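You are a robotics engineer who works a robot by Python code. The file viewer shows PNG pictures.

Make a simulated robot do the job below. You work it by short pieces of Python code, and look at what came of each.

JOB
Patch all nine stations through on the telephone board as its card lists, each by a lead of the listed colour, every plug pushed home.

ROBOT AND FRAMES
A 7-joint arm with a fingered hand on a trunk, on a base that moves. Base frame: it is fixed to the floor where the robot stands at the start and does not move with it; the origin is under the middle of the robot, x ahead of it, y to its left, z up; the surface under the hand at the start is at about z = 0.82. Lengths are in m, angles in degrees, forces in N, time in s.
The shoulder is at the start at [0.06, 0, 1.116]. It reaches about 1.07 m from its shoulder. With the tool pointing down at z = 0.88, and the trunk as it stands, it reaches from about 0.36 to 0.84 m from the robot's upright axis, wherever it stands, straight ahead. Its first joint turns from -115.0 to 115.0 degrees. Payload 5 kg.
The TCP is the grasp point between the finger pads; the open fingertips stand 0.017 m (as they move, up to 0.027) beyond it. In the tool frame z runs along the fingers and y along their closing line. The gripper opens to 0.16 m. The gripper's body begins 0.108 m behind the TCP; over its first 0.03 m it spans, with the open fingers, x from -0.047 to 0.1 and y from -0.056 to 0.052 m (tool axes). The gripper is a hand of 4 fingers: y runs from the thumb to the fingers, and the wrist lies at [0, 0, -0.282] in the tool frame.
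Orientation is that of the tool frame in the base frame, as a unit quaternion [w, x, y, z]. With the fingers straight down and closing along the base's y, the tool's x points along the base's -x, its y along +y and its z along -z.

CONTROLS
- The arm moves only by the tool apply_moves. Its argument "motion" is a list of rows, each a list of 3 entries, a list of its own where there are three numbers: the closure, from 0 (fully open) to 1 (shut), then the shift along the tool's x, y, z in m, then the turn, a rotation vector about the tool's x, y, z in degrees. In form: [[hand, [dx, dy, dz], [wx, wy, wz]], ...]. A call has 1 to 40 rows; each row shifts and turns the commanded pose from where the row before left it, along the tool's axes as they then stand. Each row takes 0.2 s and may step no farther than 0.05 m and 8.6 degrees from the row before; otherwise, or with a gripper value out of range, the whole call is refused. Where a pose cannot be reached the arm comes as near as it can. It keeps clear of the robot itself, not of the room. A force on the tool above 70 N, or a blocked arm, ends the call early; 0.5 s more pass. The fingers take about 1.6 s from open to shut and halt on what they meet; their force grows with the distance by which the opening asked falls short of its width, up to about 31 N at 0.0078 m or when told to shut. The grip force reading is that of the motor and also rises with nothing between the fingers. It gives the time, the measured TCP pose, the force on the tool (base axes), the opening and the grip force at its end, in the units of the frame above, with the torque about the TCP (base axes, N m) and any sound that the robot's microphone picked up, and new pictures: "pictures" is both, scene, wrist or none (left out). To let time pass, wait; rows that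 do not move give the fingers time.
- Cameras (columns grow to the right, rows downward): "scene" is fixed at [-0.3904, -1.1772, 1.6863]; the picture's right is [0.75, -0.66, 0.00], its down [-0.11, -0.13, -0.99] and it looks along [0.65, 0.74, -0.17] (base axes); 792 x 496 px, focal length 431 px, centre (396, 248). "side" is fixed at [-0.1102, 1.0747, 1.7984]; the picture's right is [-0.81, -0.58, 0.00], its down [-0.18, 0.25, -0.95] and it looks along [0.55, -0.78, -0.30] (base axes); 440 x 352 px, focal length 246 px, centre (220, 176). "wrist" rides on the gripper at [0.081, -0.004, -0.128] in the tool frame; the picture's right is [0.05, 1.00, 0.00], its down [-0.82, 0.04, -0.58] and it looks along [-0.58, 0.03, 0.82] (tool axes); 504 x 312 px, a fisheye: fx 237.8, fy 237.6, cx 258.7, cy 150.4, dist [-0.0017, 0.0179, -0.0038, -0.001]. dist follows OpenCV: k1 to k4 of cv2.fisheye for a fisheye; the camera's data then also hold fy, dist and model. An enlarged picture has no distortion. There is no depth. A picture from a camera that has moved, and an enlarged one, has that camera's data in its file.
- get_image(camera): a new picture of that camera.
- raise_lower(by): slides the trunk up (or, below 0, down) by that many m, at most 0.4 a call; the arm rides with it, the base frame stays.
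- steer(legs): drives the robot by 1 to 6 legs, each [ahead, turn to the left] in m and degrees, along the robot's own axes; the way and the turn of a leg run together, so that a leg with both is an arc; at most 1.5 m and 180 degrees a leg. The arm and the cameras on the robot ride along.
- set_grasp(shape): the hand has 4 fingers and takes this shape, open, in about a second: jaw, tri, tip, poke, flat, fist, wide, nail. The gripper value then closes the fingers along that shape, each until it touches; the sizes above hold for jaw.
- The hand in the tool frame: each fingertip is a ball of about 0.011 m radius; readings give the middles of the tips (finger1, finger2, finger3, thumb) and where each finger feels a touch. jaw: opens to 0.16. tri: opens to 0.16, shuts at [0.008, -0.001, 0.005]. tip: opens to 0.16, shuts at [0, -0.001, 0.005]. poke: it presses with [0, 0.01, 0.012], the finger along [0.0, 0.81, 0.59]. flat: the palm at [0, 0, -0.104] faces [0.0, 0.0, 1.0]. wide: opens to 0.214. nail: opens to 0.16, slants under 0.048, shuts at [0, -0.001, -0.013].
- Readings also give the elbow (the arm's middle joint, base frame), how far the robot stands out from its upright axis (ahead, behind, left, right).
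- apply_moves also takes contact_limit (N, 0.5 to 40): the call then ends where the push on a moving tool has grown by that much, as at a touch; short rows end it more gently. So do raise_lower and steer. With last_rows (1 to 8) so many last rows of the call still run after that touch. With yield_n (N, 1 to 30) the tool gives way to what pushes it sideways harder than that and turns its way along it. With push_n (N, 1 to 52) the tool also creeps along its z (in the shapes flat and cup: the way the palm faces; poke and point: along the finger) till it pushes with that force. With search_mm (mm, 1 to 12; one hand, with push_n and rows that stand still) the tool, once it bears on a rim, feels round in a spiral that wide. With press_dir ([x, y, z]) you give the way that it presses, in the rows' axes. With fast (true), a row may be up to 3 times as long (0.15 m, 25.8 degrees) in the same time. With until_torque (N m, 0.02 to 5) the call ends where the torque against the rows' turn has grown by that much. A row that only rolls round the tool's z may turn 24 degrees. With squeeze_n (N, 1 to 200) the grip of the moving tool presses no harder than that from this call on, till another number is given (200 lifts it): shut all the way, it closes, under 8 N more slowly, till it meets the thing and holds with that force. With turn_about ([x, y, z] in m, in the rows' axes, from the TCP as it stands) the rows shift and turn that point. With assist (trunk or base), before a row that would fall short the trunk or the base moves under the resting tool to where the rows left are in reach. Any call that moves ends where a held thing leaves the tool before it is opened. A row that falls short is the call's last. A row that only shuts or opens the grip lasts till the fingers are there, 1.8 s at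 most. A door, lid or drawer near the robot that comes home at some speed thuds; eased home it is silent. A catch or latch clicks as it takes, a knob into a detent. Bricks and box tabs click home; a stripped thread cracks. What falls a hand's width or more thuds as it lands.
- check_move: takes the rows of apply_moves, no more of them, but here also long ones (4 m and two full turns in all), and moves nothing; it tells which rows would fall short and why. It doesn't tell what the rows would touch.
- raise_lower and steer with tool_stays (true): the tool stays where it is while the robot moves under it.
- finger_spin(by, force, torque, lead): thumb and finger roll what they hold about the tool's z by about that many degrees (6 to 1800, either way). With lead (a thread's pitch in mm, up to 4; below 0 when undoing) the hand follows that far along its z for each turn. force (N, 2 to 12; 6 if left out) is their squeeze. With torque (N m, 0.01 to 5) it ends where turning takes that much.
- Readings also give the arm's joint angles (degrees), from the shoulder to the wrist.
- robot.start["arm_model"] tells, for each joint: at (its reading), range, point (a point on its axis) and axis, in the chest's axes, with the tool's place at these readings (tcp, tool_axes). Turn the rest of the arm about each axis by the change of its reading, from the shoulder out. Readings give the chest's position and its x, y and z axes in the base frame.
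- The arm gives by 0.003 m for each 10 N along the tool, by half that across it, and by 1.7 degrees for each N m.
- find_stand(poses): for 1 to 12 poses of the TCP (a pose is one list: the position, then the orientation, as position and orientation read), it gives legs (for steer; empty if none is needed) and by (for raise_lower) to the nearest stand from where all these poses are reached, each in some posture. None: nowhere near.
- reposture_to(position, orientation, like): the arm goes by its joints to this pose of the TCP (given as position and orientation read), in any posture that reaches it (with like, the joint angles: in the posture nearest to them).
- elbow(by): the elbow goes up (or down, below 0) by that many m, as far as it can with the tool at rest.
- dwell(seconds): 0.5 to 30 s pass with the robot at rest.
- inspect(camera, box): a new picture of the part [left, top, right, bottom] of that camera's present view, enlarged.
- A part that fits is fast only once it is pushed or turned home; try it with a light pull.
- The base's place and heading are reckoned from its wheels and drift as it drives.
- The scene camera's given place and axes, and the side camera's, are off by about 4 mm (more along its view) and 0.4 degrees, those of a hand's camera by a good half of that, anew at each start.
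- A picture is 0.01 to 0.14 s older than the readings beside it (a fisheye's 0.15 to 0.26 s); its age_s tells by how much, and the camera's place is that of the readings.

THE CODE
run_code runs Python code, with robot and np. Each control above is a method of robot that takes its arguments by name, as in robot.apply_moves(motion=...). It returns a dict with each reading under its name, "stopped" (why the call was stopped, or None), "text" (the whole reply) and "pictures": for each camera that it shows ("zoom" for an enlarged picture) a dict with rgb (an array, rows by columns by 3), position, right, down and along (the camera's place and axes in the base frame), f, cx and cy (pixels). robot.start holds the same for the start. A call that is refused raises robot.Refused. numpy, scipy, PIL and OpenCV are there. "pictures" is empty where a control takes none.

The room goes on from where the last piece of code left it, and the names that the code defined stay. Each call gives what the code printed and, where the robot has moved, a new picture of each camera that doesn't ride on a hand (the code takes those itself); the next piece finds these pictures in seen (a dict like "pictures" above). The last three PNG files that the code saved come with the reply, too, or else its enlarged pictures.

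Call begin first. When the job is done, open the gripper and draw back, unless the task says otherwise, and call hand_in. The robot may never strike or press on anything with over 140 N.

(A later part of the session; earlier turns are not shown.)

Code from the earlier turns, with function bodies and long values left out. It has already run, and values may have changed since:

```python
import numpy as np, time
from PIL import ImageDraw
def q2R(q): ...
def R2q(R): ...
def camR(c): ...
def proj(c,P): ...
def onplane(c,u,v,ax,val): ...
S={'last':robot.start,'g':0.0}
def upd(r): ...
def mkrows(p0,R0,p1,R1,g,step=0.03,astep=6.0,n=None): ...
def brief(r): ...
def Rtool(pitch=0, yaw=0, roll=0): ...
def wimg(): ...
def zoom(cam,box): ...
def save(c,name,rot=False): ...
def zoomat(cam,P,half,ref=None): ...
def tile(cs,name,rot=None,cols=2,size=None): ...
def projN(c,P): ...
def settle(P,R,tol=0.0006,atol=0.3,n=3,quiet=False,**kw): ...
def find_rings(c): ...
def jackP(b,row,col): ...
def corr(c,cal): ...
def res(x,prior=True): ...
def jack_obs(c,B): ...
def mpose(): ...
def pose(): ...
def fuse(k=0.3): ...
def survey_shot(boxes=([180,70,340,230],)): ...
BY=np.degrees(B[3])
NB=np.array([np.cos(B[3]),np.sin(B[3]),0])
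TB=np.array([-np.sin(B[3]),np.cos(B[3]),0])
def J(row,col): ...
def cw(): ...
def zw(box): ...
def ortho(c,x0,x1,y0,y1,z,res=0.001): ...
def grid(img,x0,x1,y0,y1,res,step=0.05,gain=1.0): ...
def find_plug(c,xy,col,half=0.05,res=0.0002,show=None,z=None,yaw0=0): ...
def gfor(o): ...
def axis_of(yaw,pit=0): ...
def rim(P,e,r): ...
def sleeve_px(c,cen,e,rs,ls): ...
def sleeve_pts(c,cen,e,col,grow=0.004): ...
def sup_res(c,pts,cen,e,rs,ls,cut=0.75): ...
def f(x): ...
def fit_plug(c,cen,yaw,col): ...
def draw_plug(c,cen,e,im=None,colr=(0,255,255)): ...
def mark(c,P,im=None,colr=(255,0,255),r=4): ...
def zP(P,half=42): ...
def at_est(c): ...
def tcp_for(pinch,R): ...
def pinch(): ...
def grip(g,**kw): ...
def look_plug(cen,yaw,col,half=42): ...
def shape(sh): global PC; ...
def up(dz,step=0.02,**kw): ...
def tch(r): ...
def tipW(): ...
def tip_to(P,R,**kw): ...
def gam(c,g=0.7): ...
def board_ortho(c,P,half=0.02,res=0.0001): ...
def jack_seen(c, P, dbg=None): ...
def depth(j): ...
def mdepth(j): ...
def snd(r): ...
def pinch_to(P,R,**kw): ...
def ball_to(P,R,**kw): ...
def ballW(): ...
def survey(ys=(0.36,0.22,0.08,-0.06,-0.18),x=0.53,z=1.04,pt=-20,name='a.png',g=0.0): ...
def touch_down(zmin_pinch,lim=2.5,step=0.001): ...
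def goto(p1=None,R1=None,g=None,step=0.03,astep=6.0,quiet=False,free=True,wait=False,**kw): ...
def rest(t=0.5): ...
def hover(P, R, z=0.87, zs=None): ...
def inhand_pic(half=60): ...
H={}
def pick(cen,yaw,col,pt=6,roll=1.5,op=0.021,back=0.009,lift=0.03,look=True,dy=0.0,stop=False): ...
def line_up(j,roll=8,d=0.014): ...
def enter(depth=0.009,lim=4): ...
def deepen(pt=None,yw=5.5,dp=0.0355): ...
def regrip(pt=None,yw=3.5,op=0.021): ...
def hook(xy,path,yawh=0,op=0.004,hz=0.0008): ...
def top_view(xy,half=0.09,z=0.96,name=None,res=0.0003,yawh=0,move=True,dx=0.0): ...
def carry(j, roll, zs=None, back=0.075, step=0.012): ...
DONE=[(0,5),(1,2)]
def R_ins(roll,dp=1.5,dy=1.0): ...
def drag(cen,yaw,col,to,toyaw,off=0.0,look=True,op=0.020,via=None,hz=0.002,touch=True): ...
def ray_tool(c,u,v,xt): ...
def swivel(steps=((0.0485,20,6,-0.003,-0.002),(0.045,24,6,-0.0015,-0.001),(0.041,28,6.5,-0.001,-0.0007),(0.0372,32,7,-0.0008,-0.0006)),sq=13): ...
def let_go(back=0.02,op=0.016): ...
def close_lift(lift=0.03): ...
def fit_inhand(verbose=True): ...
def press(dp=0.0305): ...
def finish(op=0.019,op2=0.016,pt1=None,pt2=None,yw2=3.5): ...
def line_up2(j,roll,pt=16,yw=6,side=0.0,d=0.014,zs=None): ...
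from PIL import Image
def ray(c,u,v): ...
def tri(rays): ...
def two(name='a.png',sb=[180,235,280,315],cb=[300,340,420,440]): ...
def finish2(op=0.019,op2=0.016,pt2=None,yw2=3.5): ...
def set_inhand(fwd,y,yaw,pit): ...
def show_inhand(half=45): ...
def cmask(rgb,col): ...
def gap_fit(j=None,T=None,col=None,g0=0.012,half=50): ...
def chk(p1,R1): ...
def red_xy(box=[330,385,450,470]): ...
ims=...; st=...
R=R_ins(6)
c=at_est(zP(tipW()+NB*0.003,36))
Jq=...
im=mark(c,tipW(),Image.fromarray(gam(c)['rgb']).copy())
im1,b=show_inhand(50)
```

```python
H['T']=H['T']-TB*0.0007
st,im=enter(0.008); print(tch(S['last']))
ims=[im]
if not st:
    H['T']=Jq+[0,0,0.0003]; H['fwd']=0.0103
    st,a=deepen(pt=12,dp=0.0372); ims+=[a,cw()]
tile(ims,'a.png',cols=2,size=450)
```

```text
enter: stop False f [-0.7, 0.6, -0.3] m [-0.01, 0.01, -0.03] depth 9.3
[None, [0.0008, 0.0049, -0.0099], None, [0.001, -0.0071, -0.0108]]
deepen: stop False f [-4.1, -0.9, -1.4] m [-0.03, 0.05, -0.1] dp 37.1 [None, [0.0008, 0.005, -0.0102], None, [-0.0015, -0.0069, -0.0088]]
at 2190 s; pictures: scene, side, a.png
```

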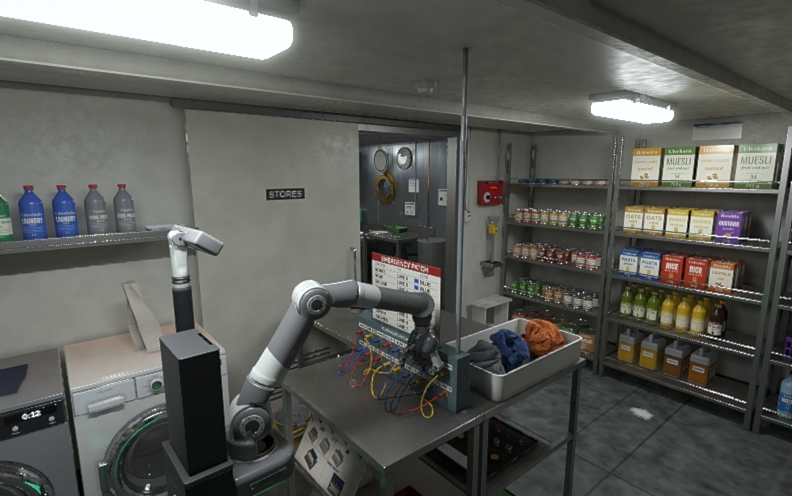

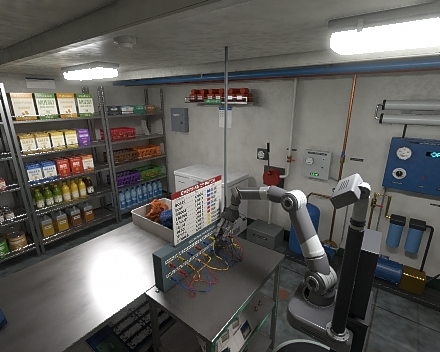

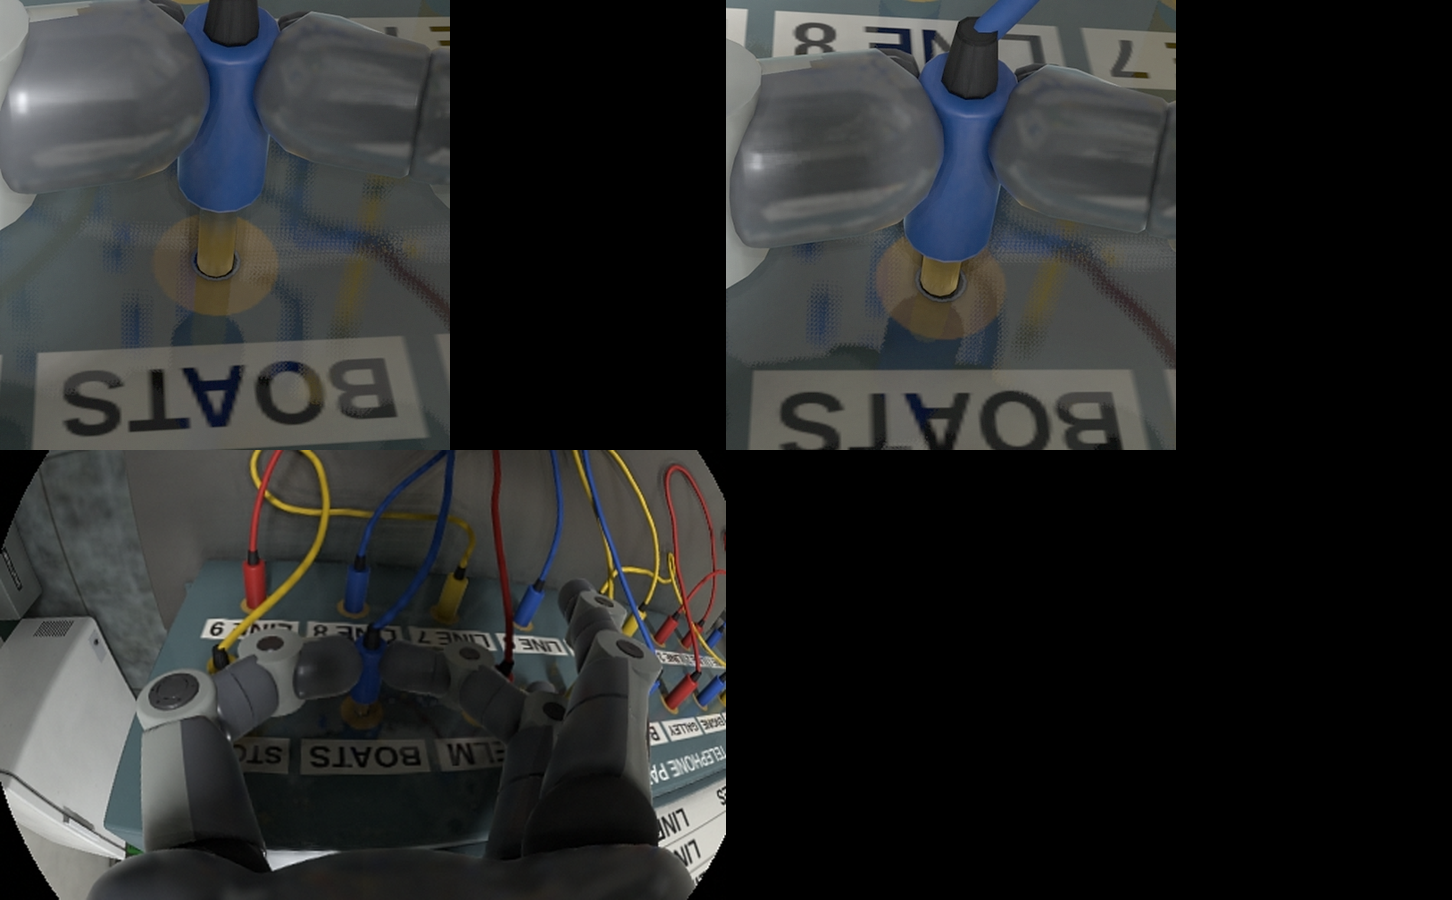

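```python
ims=finish2(op=0.016,op2=0.014,pt2=12)
tile(ims,'a.png',cols=3,size=400); print(len(DONE),DONE)
```

```text
grip p=[ 0.6808 -0.1177  0.9575] f=[ 0.6 -0.4 -0.2] open=0.0171 ff=0.1 stop=None None [[-0.0001, 0.0189, -0.0119], [-0.0002, -0.0209, -0.0143]]
  jack again [0.02   0.5467 0.3765]
grip p=[ 0.6679 -0.1173  0.9517] f=[-1.8 -1.6 -0.2] open=0.0030 ff=14.9 stop=None [None, [-0.0011, 0.0026, -0.0151], None, [-0.0042, -0.0074, -0.0138]] [[0.0004, 0.0087, -0.0143], [-0.0006, -0.0128, -0.0158]]
   SOUND ['heard: snap']
press: stop False f [-24.2, 0.1, 0.5] m [-0.02, -0.32, -0.17] ball dp 37.2 0.0 [None, [-0.0004, 0.0034, -0.0133], [-0.0402, 0.0983, 0.0056], [-0.0064, -0.0071, -0.0136]] [(2200.0, ['heard: snap'])]
grip p=[ 0.6809 -0.1159  0.9518] f=[-0.7 -0.7  0.4] open=0.0153 ff=0.0 stop=None None [[0.0, 0.0172, -0.0111], [-0.0005, -0.0199, -0.014]]
clear p=[ 0.6535 -0.1188  0.9851] f=[ 0.4 -1.2  0.6] open=0.0148 ff=0.1 stop=None
18 [(0, 5), (1, 2), (0, 4), (1, 6), (0, 7), (1, 9), (0, 2), (1, 4), (0, 3), (1, 1), (0, 1), (1, 3), (0, 6), (0, 8), (1, 5), (0, 9), (1, 7), (1, 8)]
at 2206 s; pictures: scene, side, a.png
```

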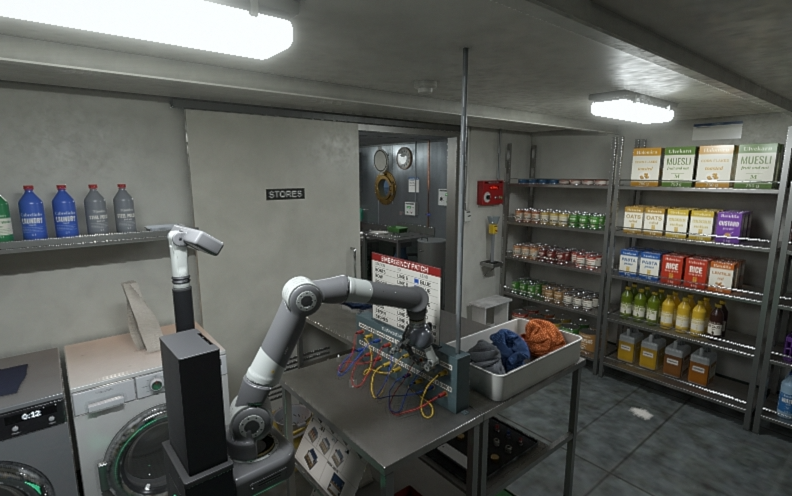

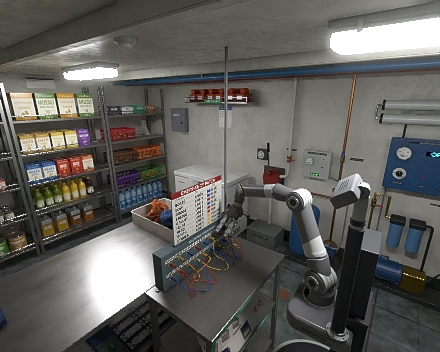

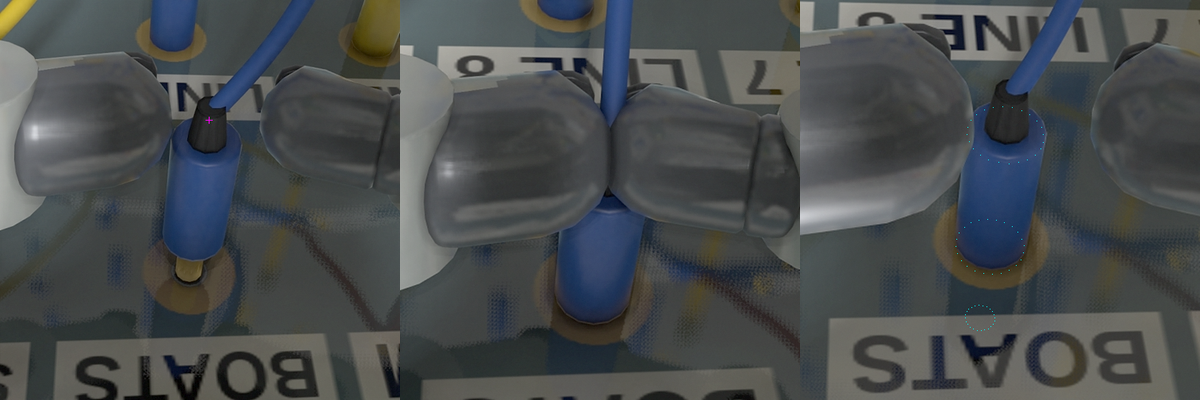

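```python
r=goto(pose()[0]+[-0.07,0.0,0.05],step=0.008,contact_limit=4)
goto([0.50,-0.08,1.07],Rtool(0,-90,0),astep=8,quiet=True)
goto([0.52,-0.12,1.07],Rtool(0,-180+BY,0),astep=8,quiet=True,g=0.0)
Rv=Rtool(-30,-180+BY,0)
r=goto([0.56,-0.15,1.06],Rv,quiet=True); print(r['joint angles'],r['fingertips'])
def vpos(c): 
    P=(J(1,1)+(J(1,9)-J(1,1))*(c-1)/8)-NB*0.074; return np.r_[P[:2],1.055]
r=goto(vpos(8.5),Rv,step=0.01,contact_limit=4); rest()
tile([cw(),gam(zP(J(1,8)-NB*0.012,20)),gam(zP(J(1,9)-NB*0.012,20)),gam(zP(J(0,7)-NB*0.012,16))],'a.png',cols=2,size=450)
```

```text
p=[ 0.5839 -0.1191  1.0337] f=[-0.1  0.   0.3] open=0.0148 ff=0.1 stop=None
[16.4, -6.4, -5.0, 109.6, -3.6, 57.2, 50.0] [[0.0307, 0.1234, -0.0143], [0.0002, 0.0898, 0.0061], [-0.0296, 0.1256, -0.0152], [0.0004, -0.0923, 0.0042]]
p=[ 0.6426 -0.1479  1.0559] f=[-0.8 -0.2 -0.4] open=0.1601 ff=0.0 stop=None
at 2222 s; pictures: scene, side, a.png
```

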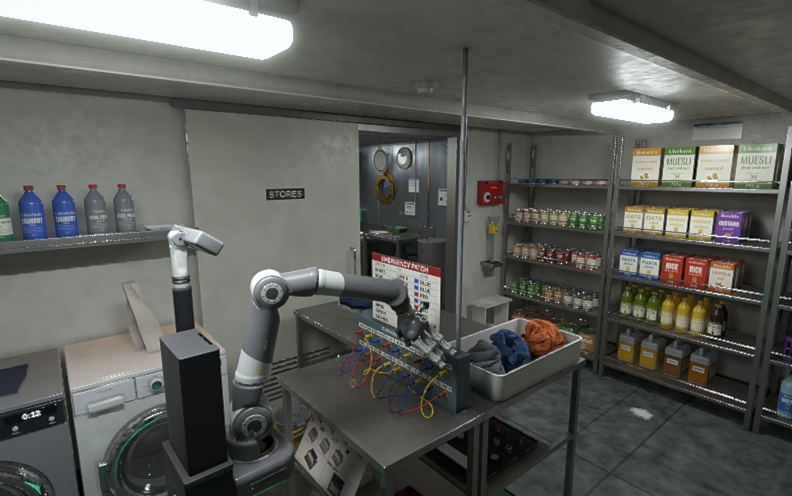

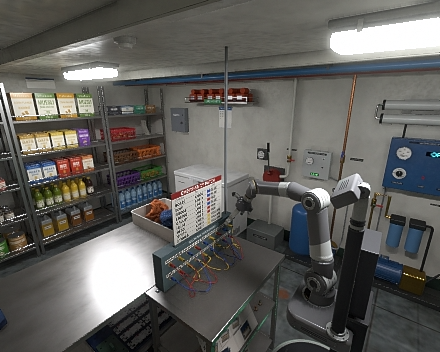

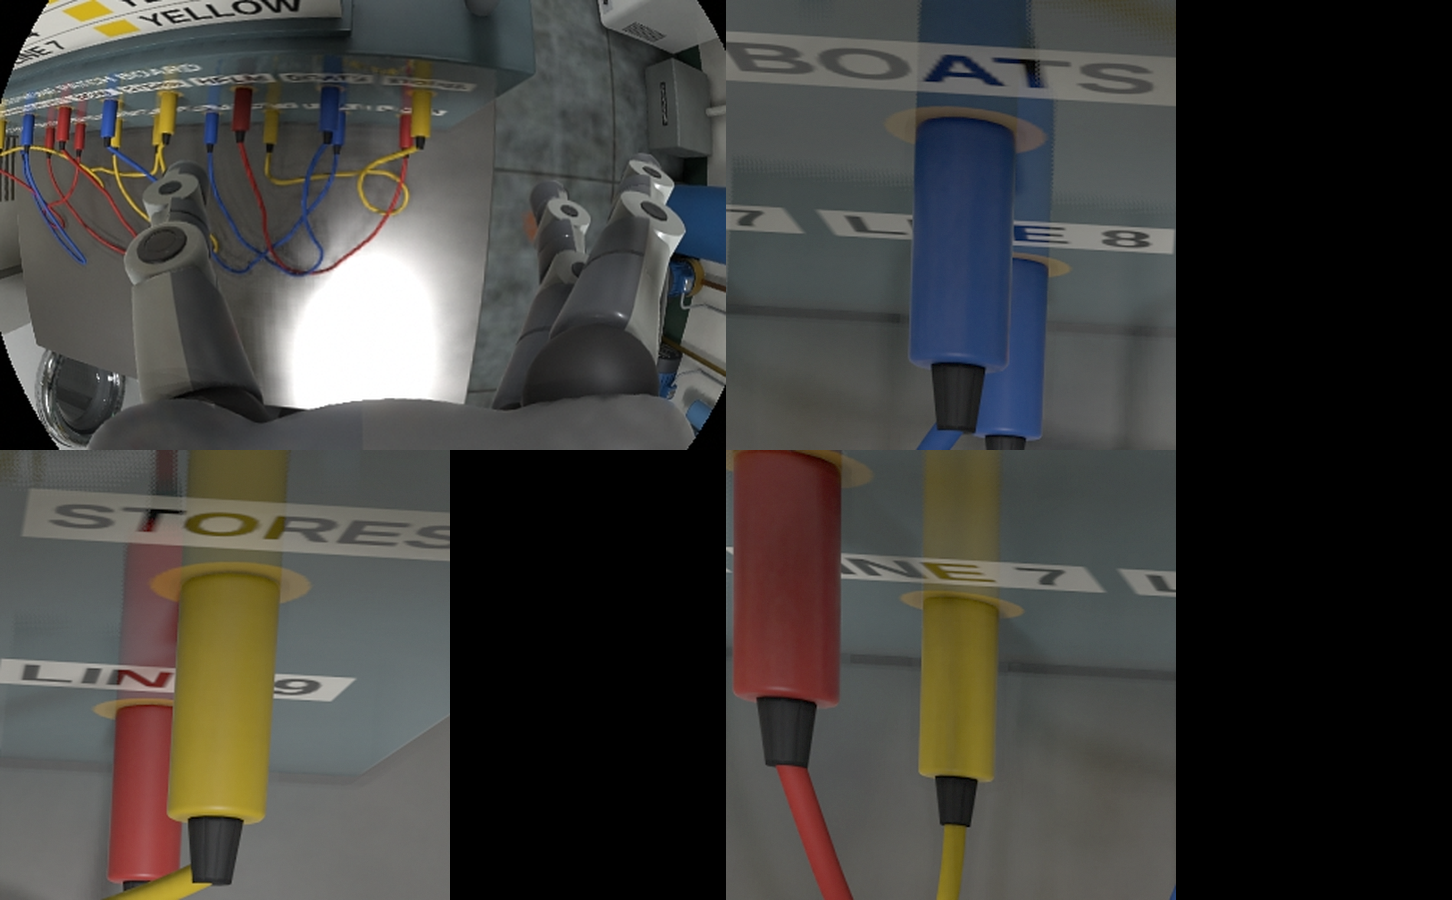

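```python
shots={}; wides=[]
plan={8.5:[(1,9),(1,8),(0,7)],7.5:[(1,7),(0,9),(0,6)],6.5:[(1,6),(0,8),(0,5)],4.5:[(1,5),(1,4),(0,3)],2.5:[(1,3),(1,2),(0,4),(0,1)],1.0:[(1,1),(0,2)]}
for cpos,js in plan.items():
    r=goto(vpos(cpos),Rv,step=0.01,contact_limit=4,quiet=True); rest()
    if r['stopped']: print('stop',cpos,brief(r)); break
    for j in js: shots[j]=gam(zP(J(*j)-NB*0.010,17 if j[0] else 13))
    wides.append(cw())
def lab(j):
    im=Image.fromarray(shots[j]['rgb']).resize((330,330),Image.LANCZOS); ImageDraw.Draw(im).text((5,5),str(j),fill=(255,255,255)); return im
tile([lab((1,c)) for c in range(1,10)],'a.png',cols=5)
tile([lab((0,c)) for c in range(1,10)],'b.png',cols=5)
```

```text
at 2247 s; pictures: scene, side, a.png, b.png
```

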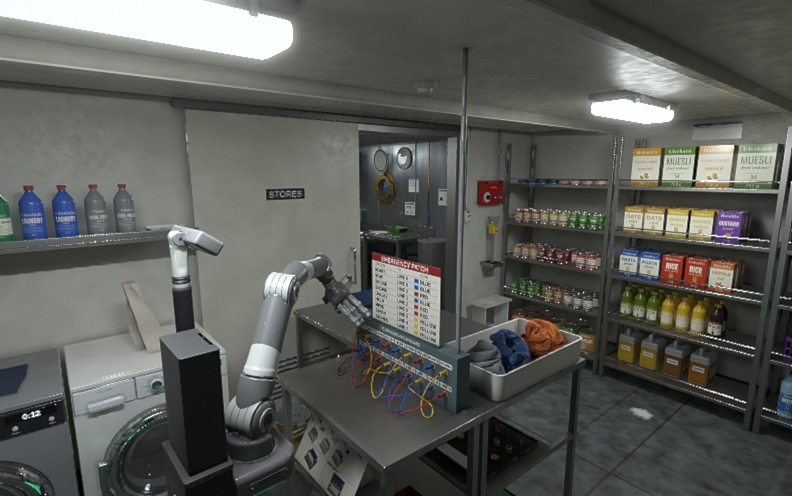

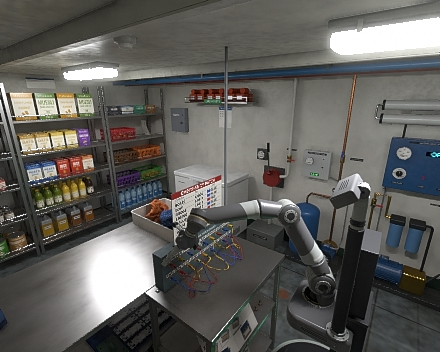

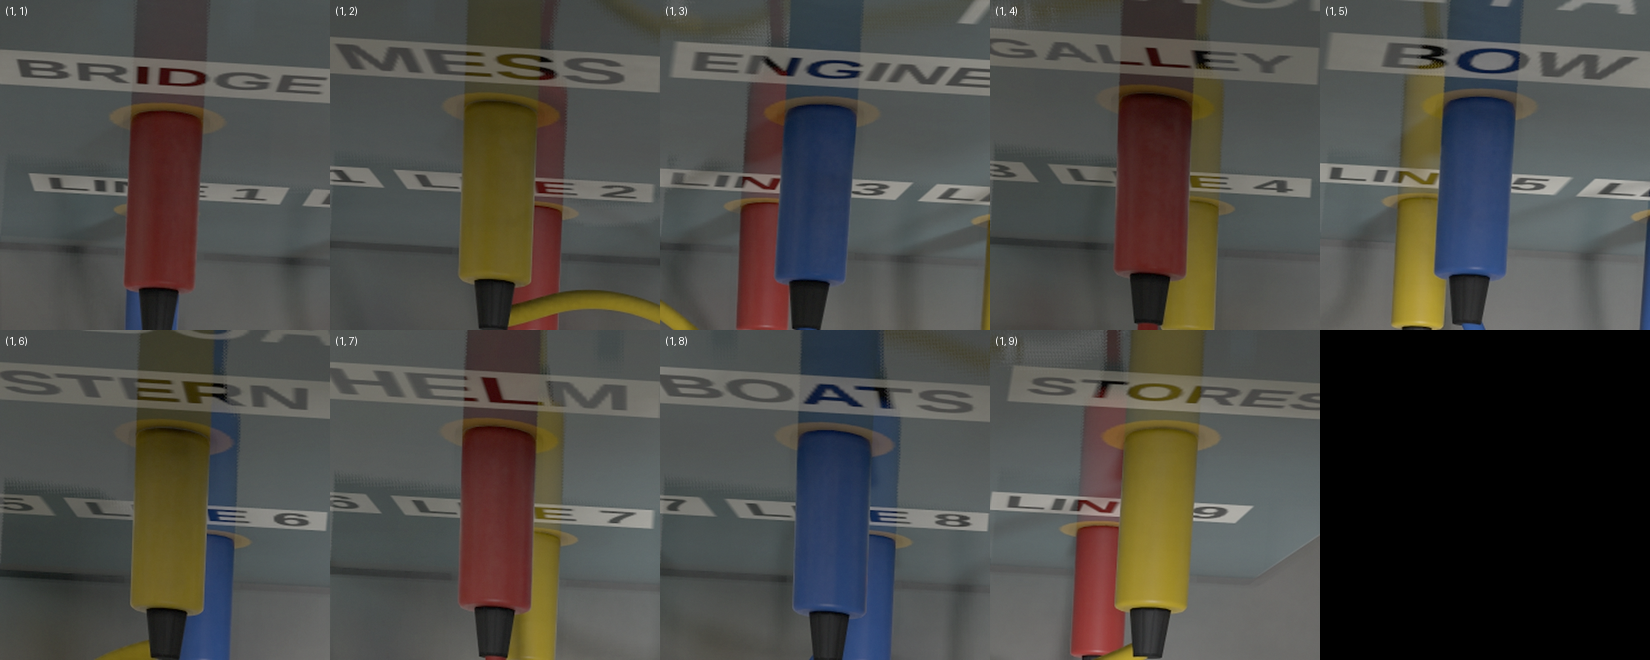

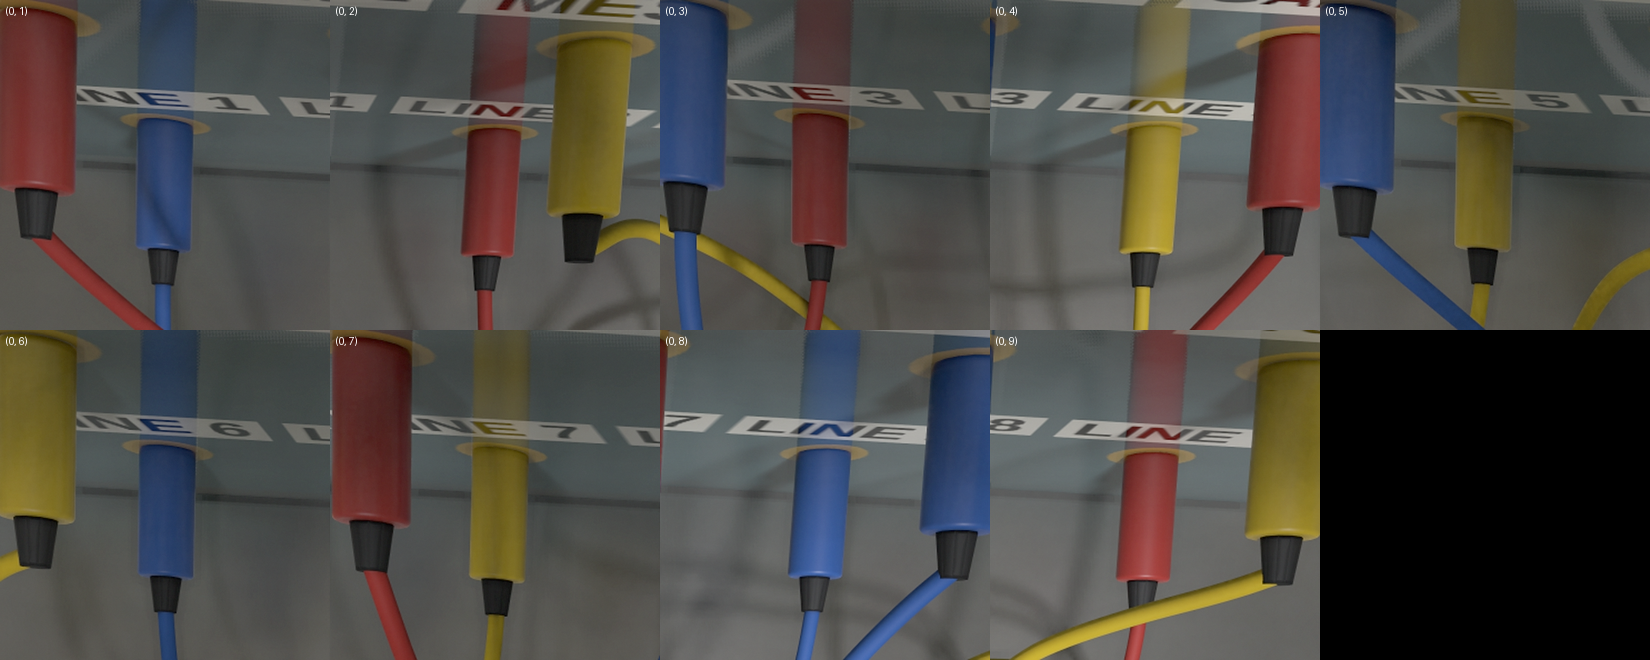

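```python
goto(pose()[0]+[-0.13,-0.03,0.03],Rv,step=0.02,contact_limit=4,quiet=True)
goto([0.48,0.22,1.08],Rtool(0,-180,0),quiet=True)
goto([0.46,0.15,1.08],Rtool(0,-90,0),astep=8,quiet=True)
r=goto([0.44,0.08,1.08],Rtool(0,0,0),astep=8,wait=True)
z=robot.inspect(camera='side',box=[155,215,255,295])['pictures']['zoom']
z2=robot.inspect(camera='scene',box=[330,245,480,430])['pictures']['zoom']
z3=robot.inspect(camera='scene',box=[330,325,470,425])['pictures']['zoom']
Image.fromarray(gam(z)['rgb']).resize((1100,880),Image.LANCZOS).save('s1.png')
tile([gam(z2),gam(z3)],'s2.png',cols=1,size=700)
a=zw([60,60,290,260]); b=zw([230,60,460,260])
tile([gam(a),gam(b),cw()],'a.png',cols=2,rot=[1,1,1],size=600)
```

```text
p=[0.4384 0.0815 1.0826] f=[-0.4 -0.4  0.2] open=0.1601 ff=0.2 stop=None
at 2261 s; pictures: scene, side, s1.png, s2.png, a.png
```

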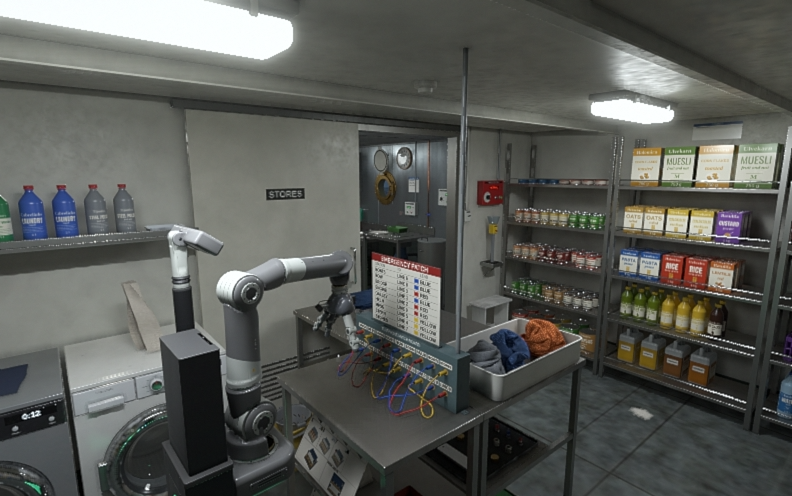

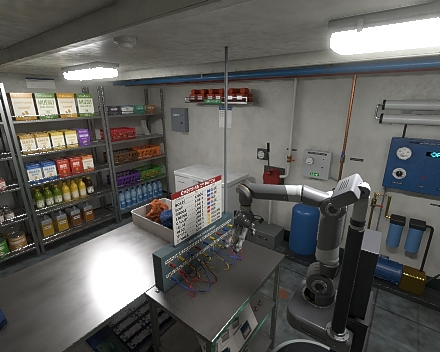

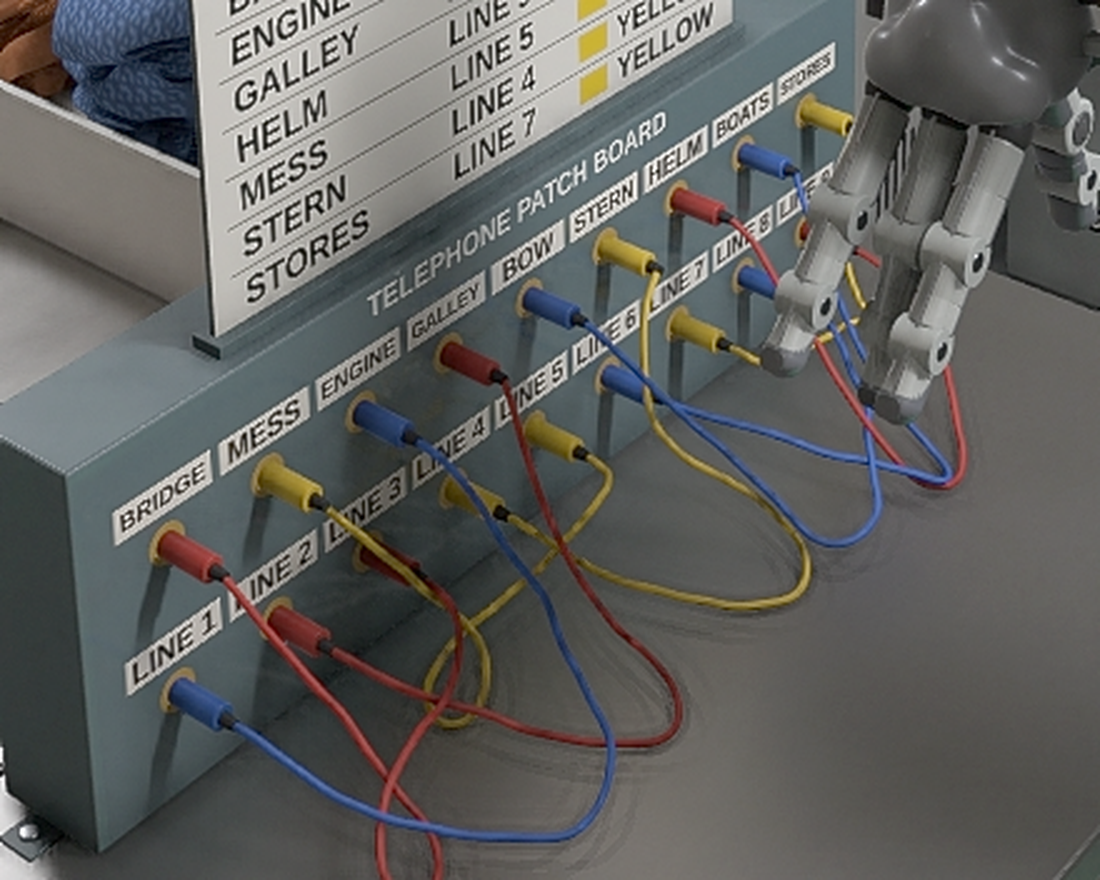

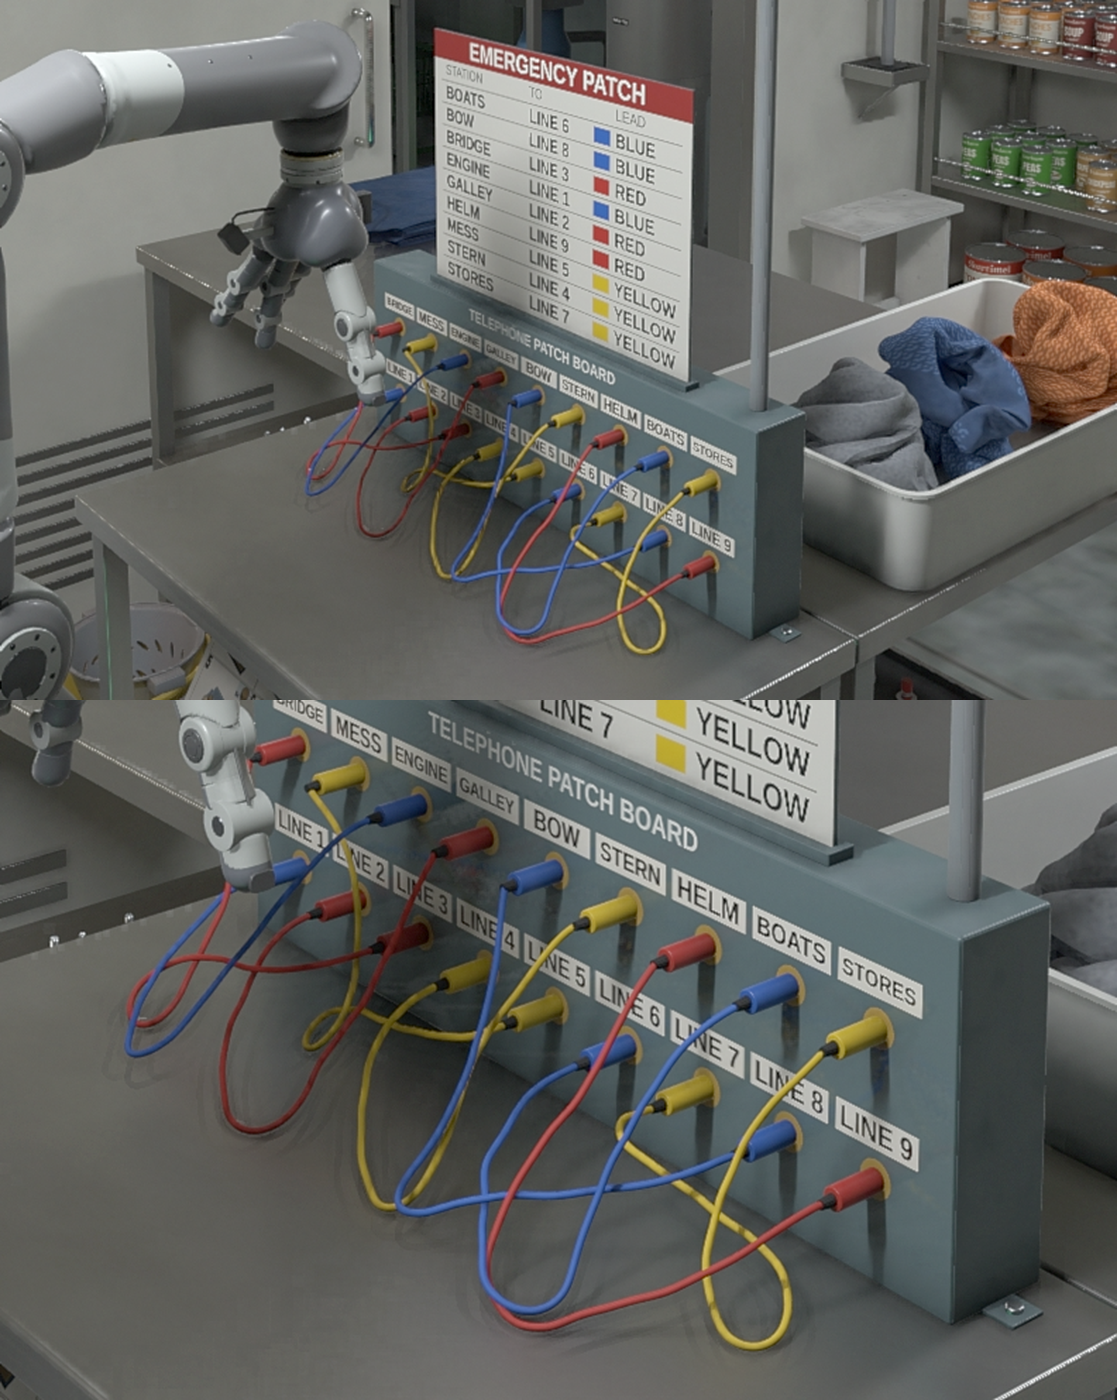

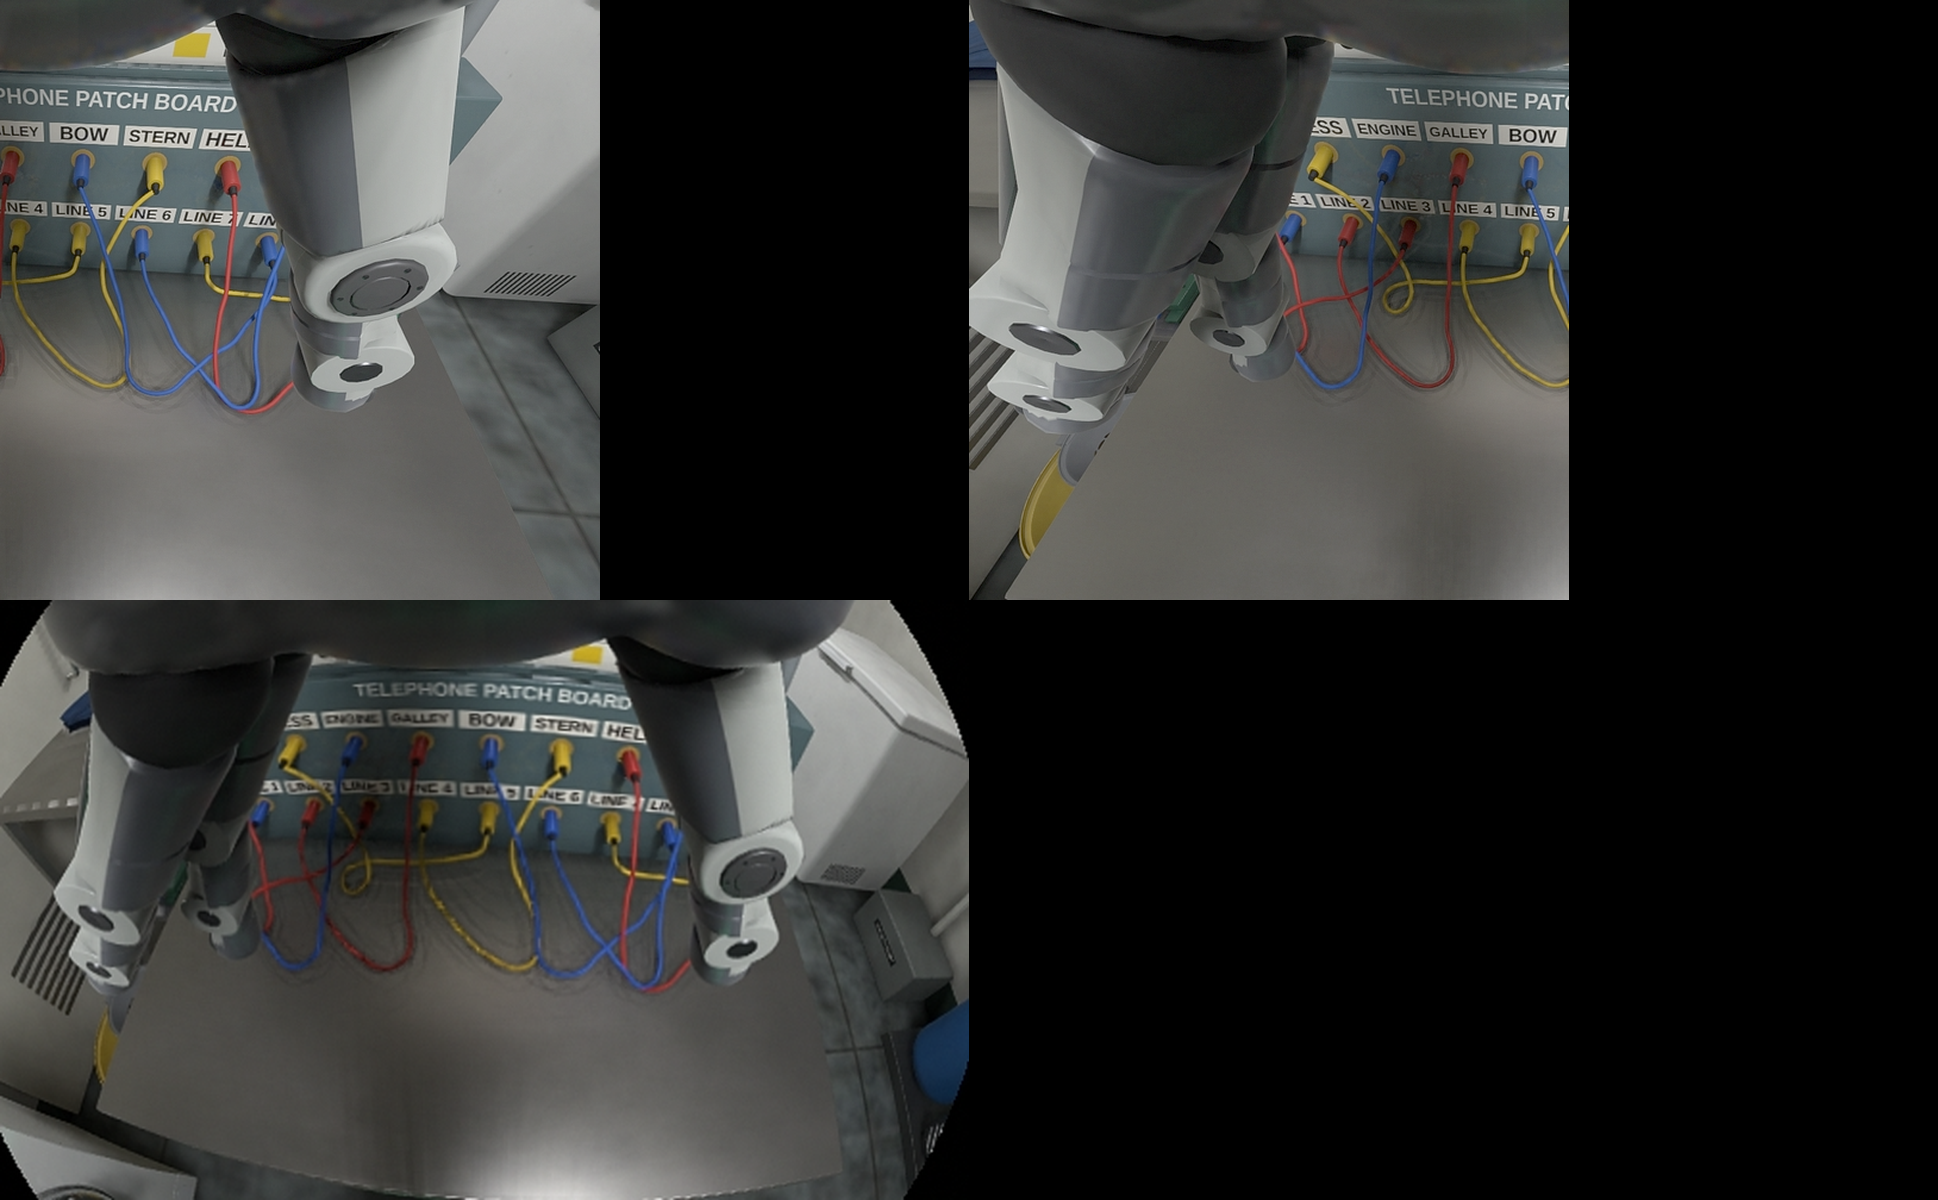

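```python
print([s for s in S['sounds'] if 'snap' not in ' '.join(s[1])], len(S['sounds']))
out=[]
for cam,box in (('scene',(230,300,600,496)),('side',(120,200,320,352))):
    a=Image.fromarray(robot.start['pictures'][cam]['rgb']).crop(box); b=Image.fromarray(robot.get_image(camera=cam)['pictures'][cam]['rgb']).crop(box)
    out+=[a,b]
tile(out,'a.png',cols=2,size=480)
r=robot.dwell(seconds=1); print(r['opening'],r['position'],r['force'],r['touch'])
```

```text
[] 17
Traceback (most recent call last):
  File "code166", line 7, in <module>
    r=robot.dwell(seconds=1); print(r['opening'],r['position'],r['force'],r['touch'])
                                                                          ~^^^^^^^^^
KeyError: 'touch'
at 2262 s; pictures: scene, side, a.png
```

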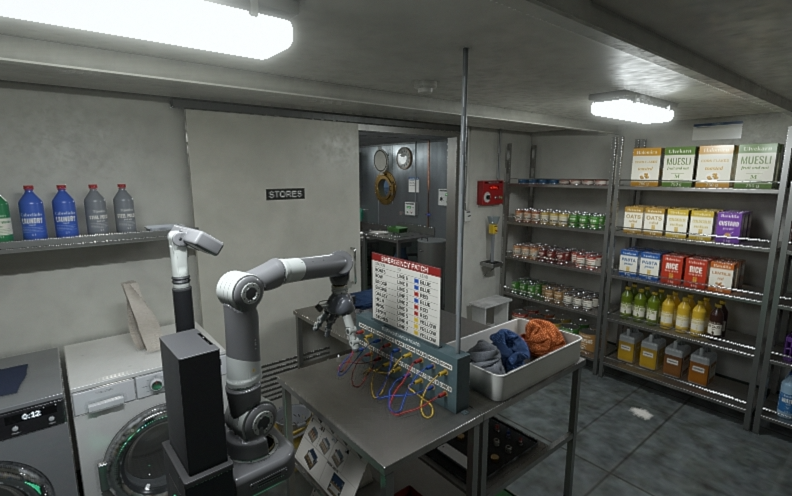

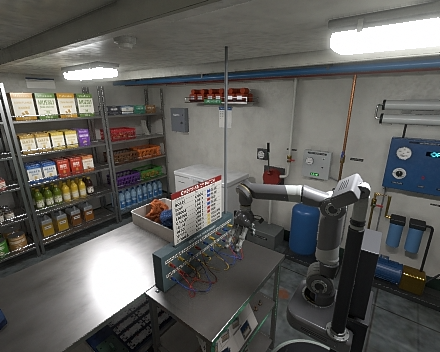

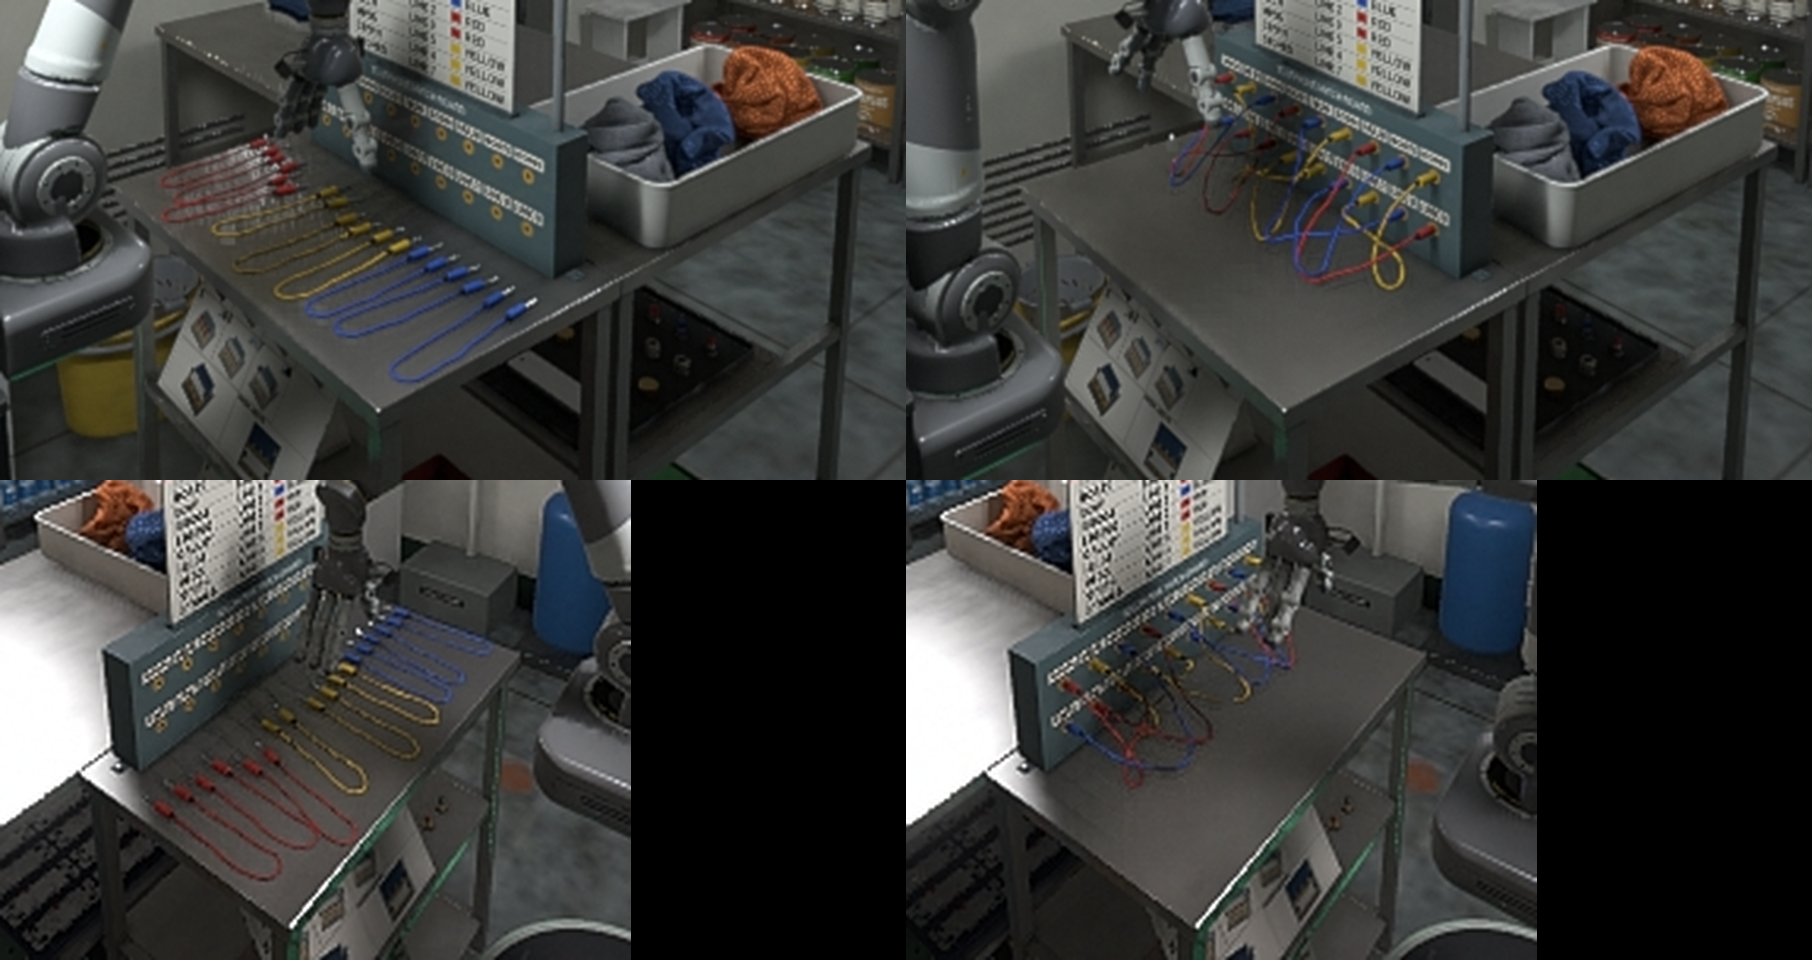

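Request:
hand_in()

```text
Handed in.
```

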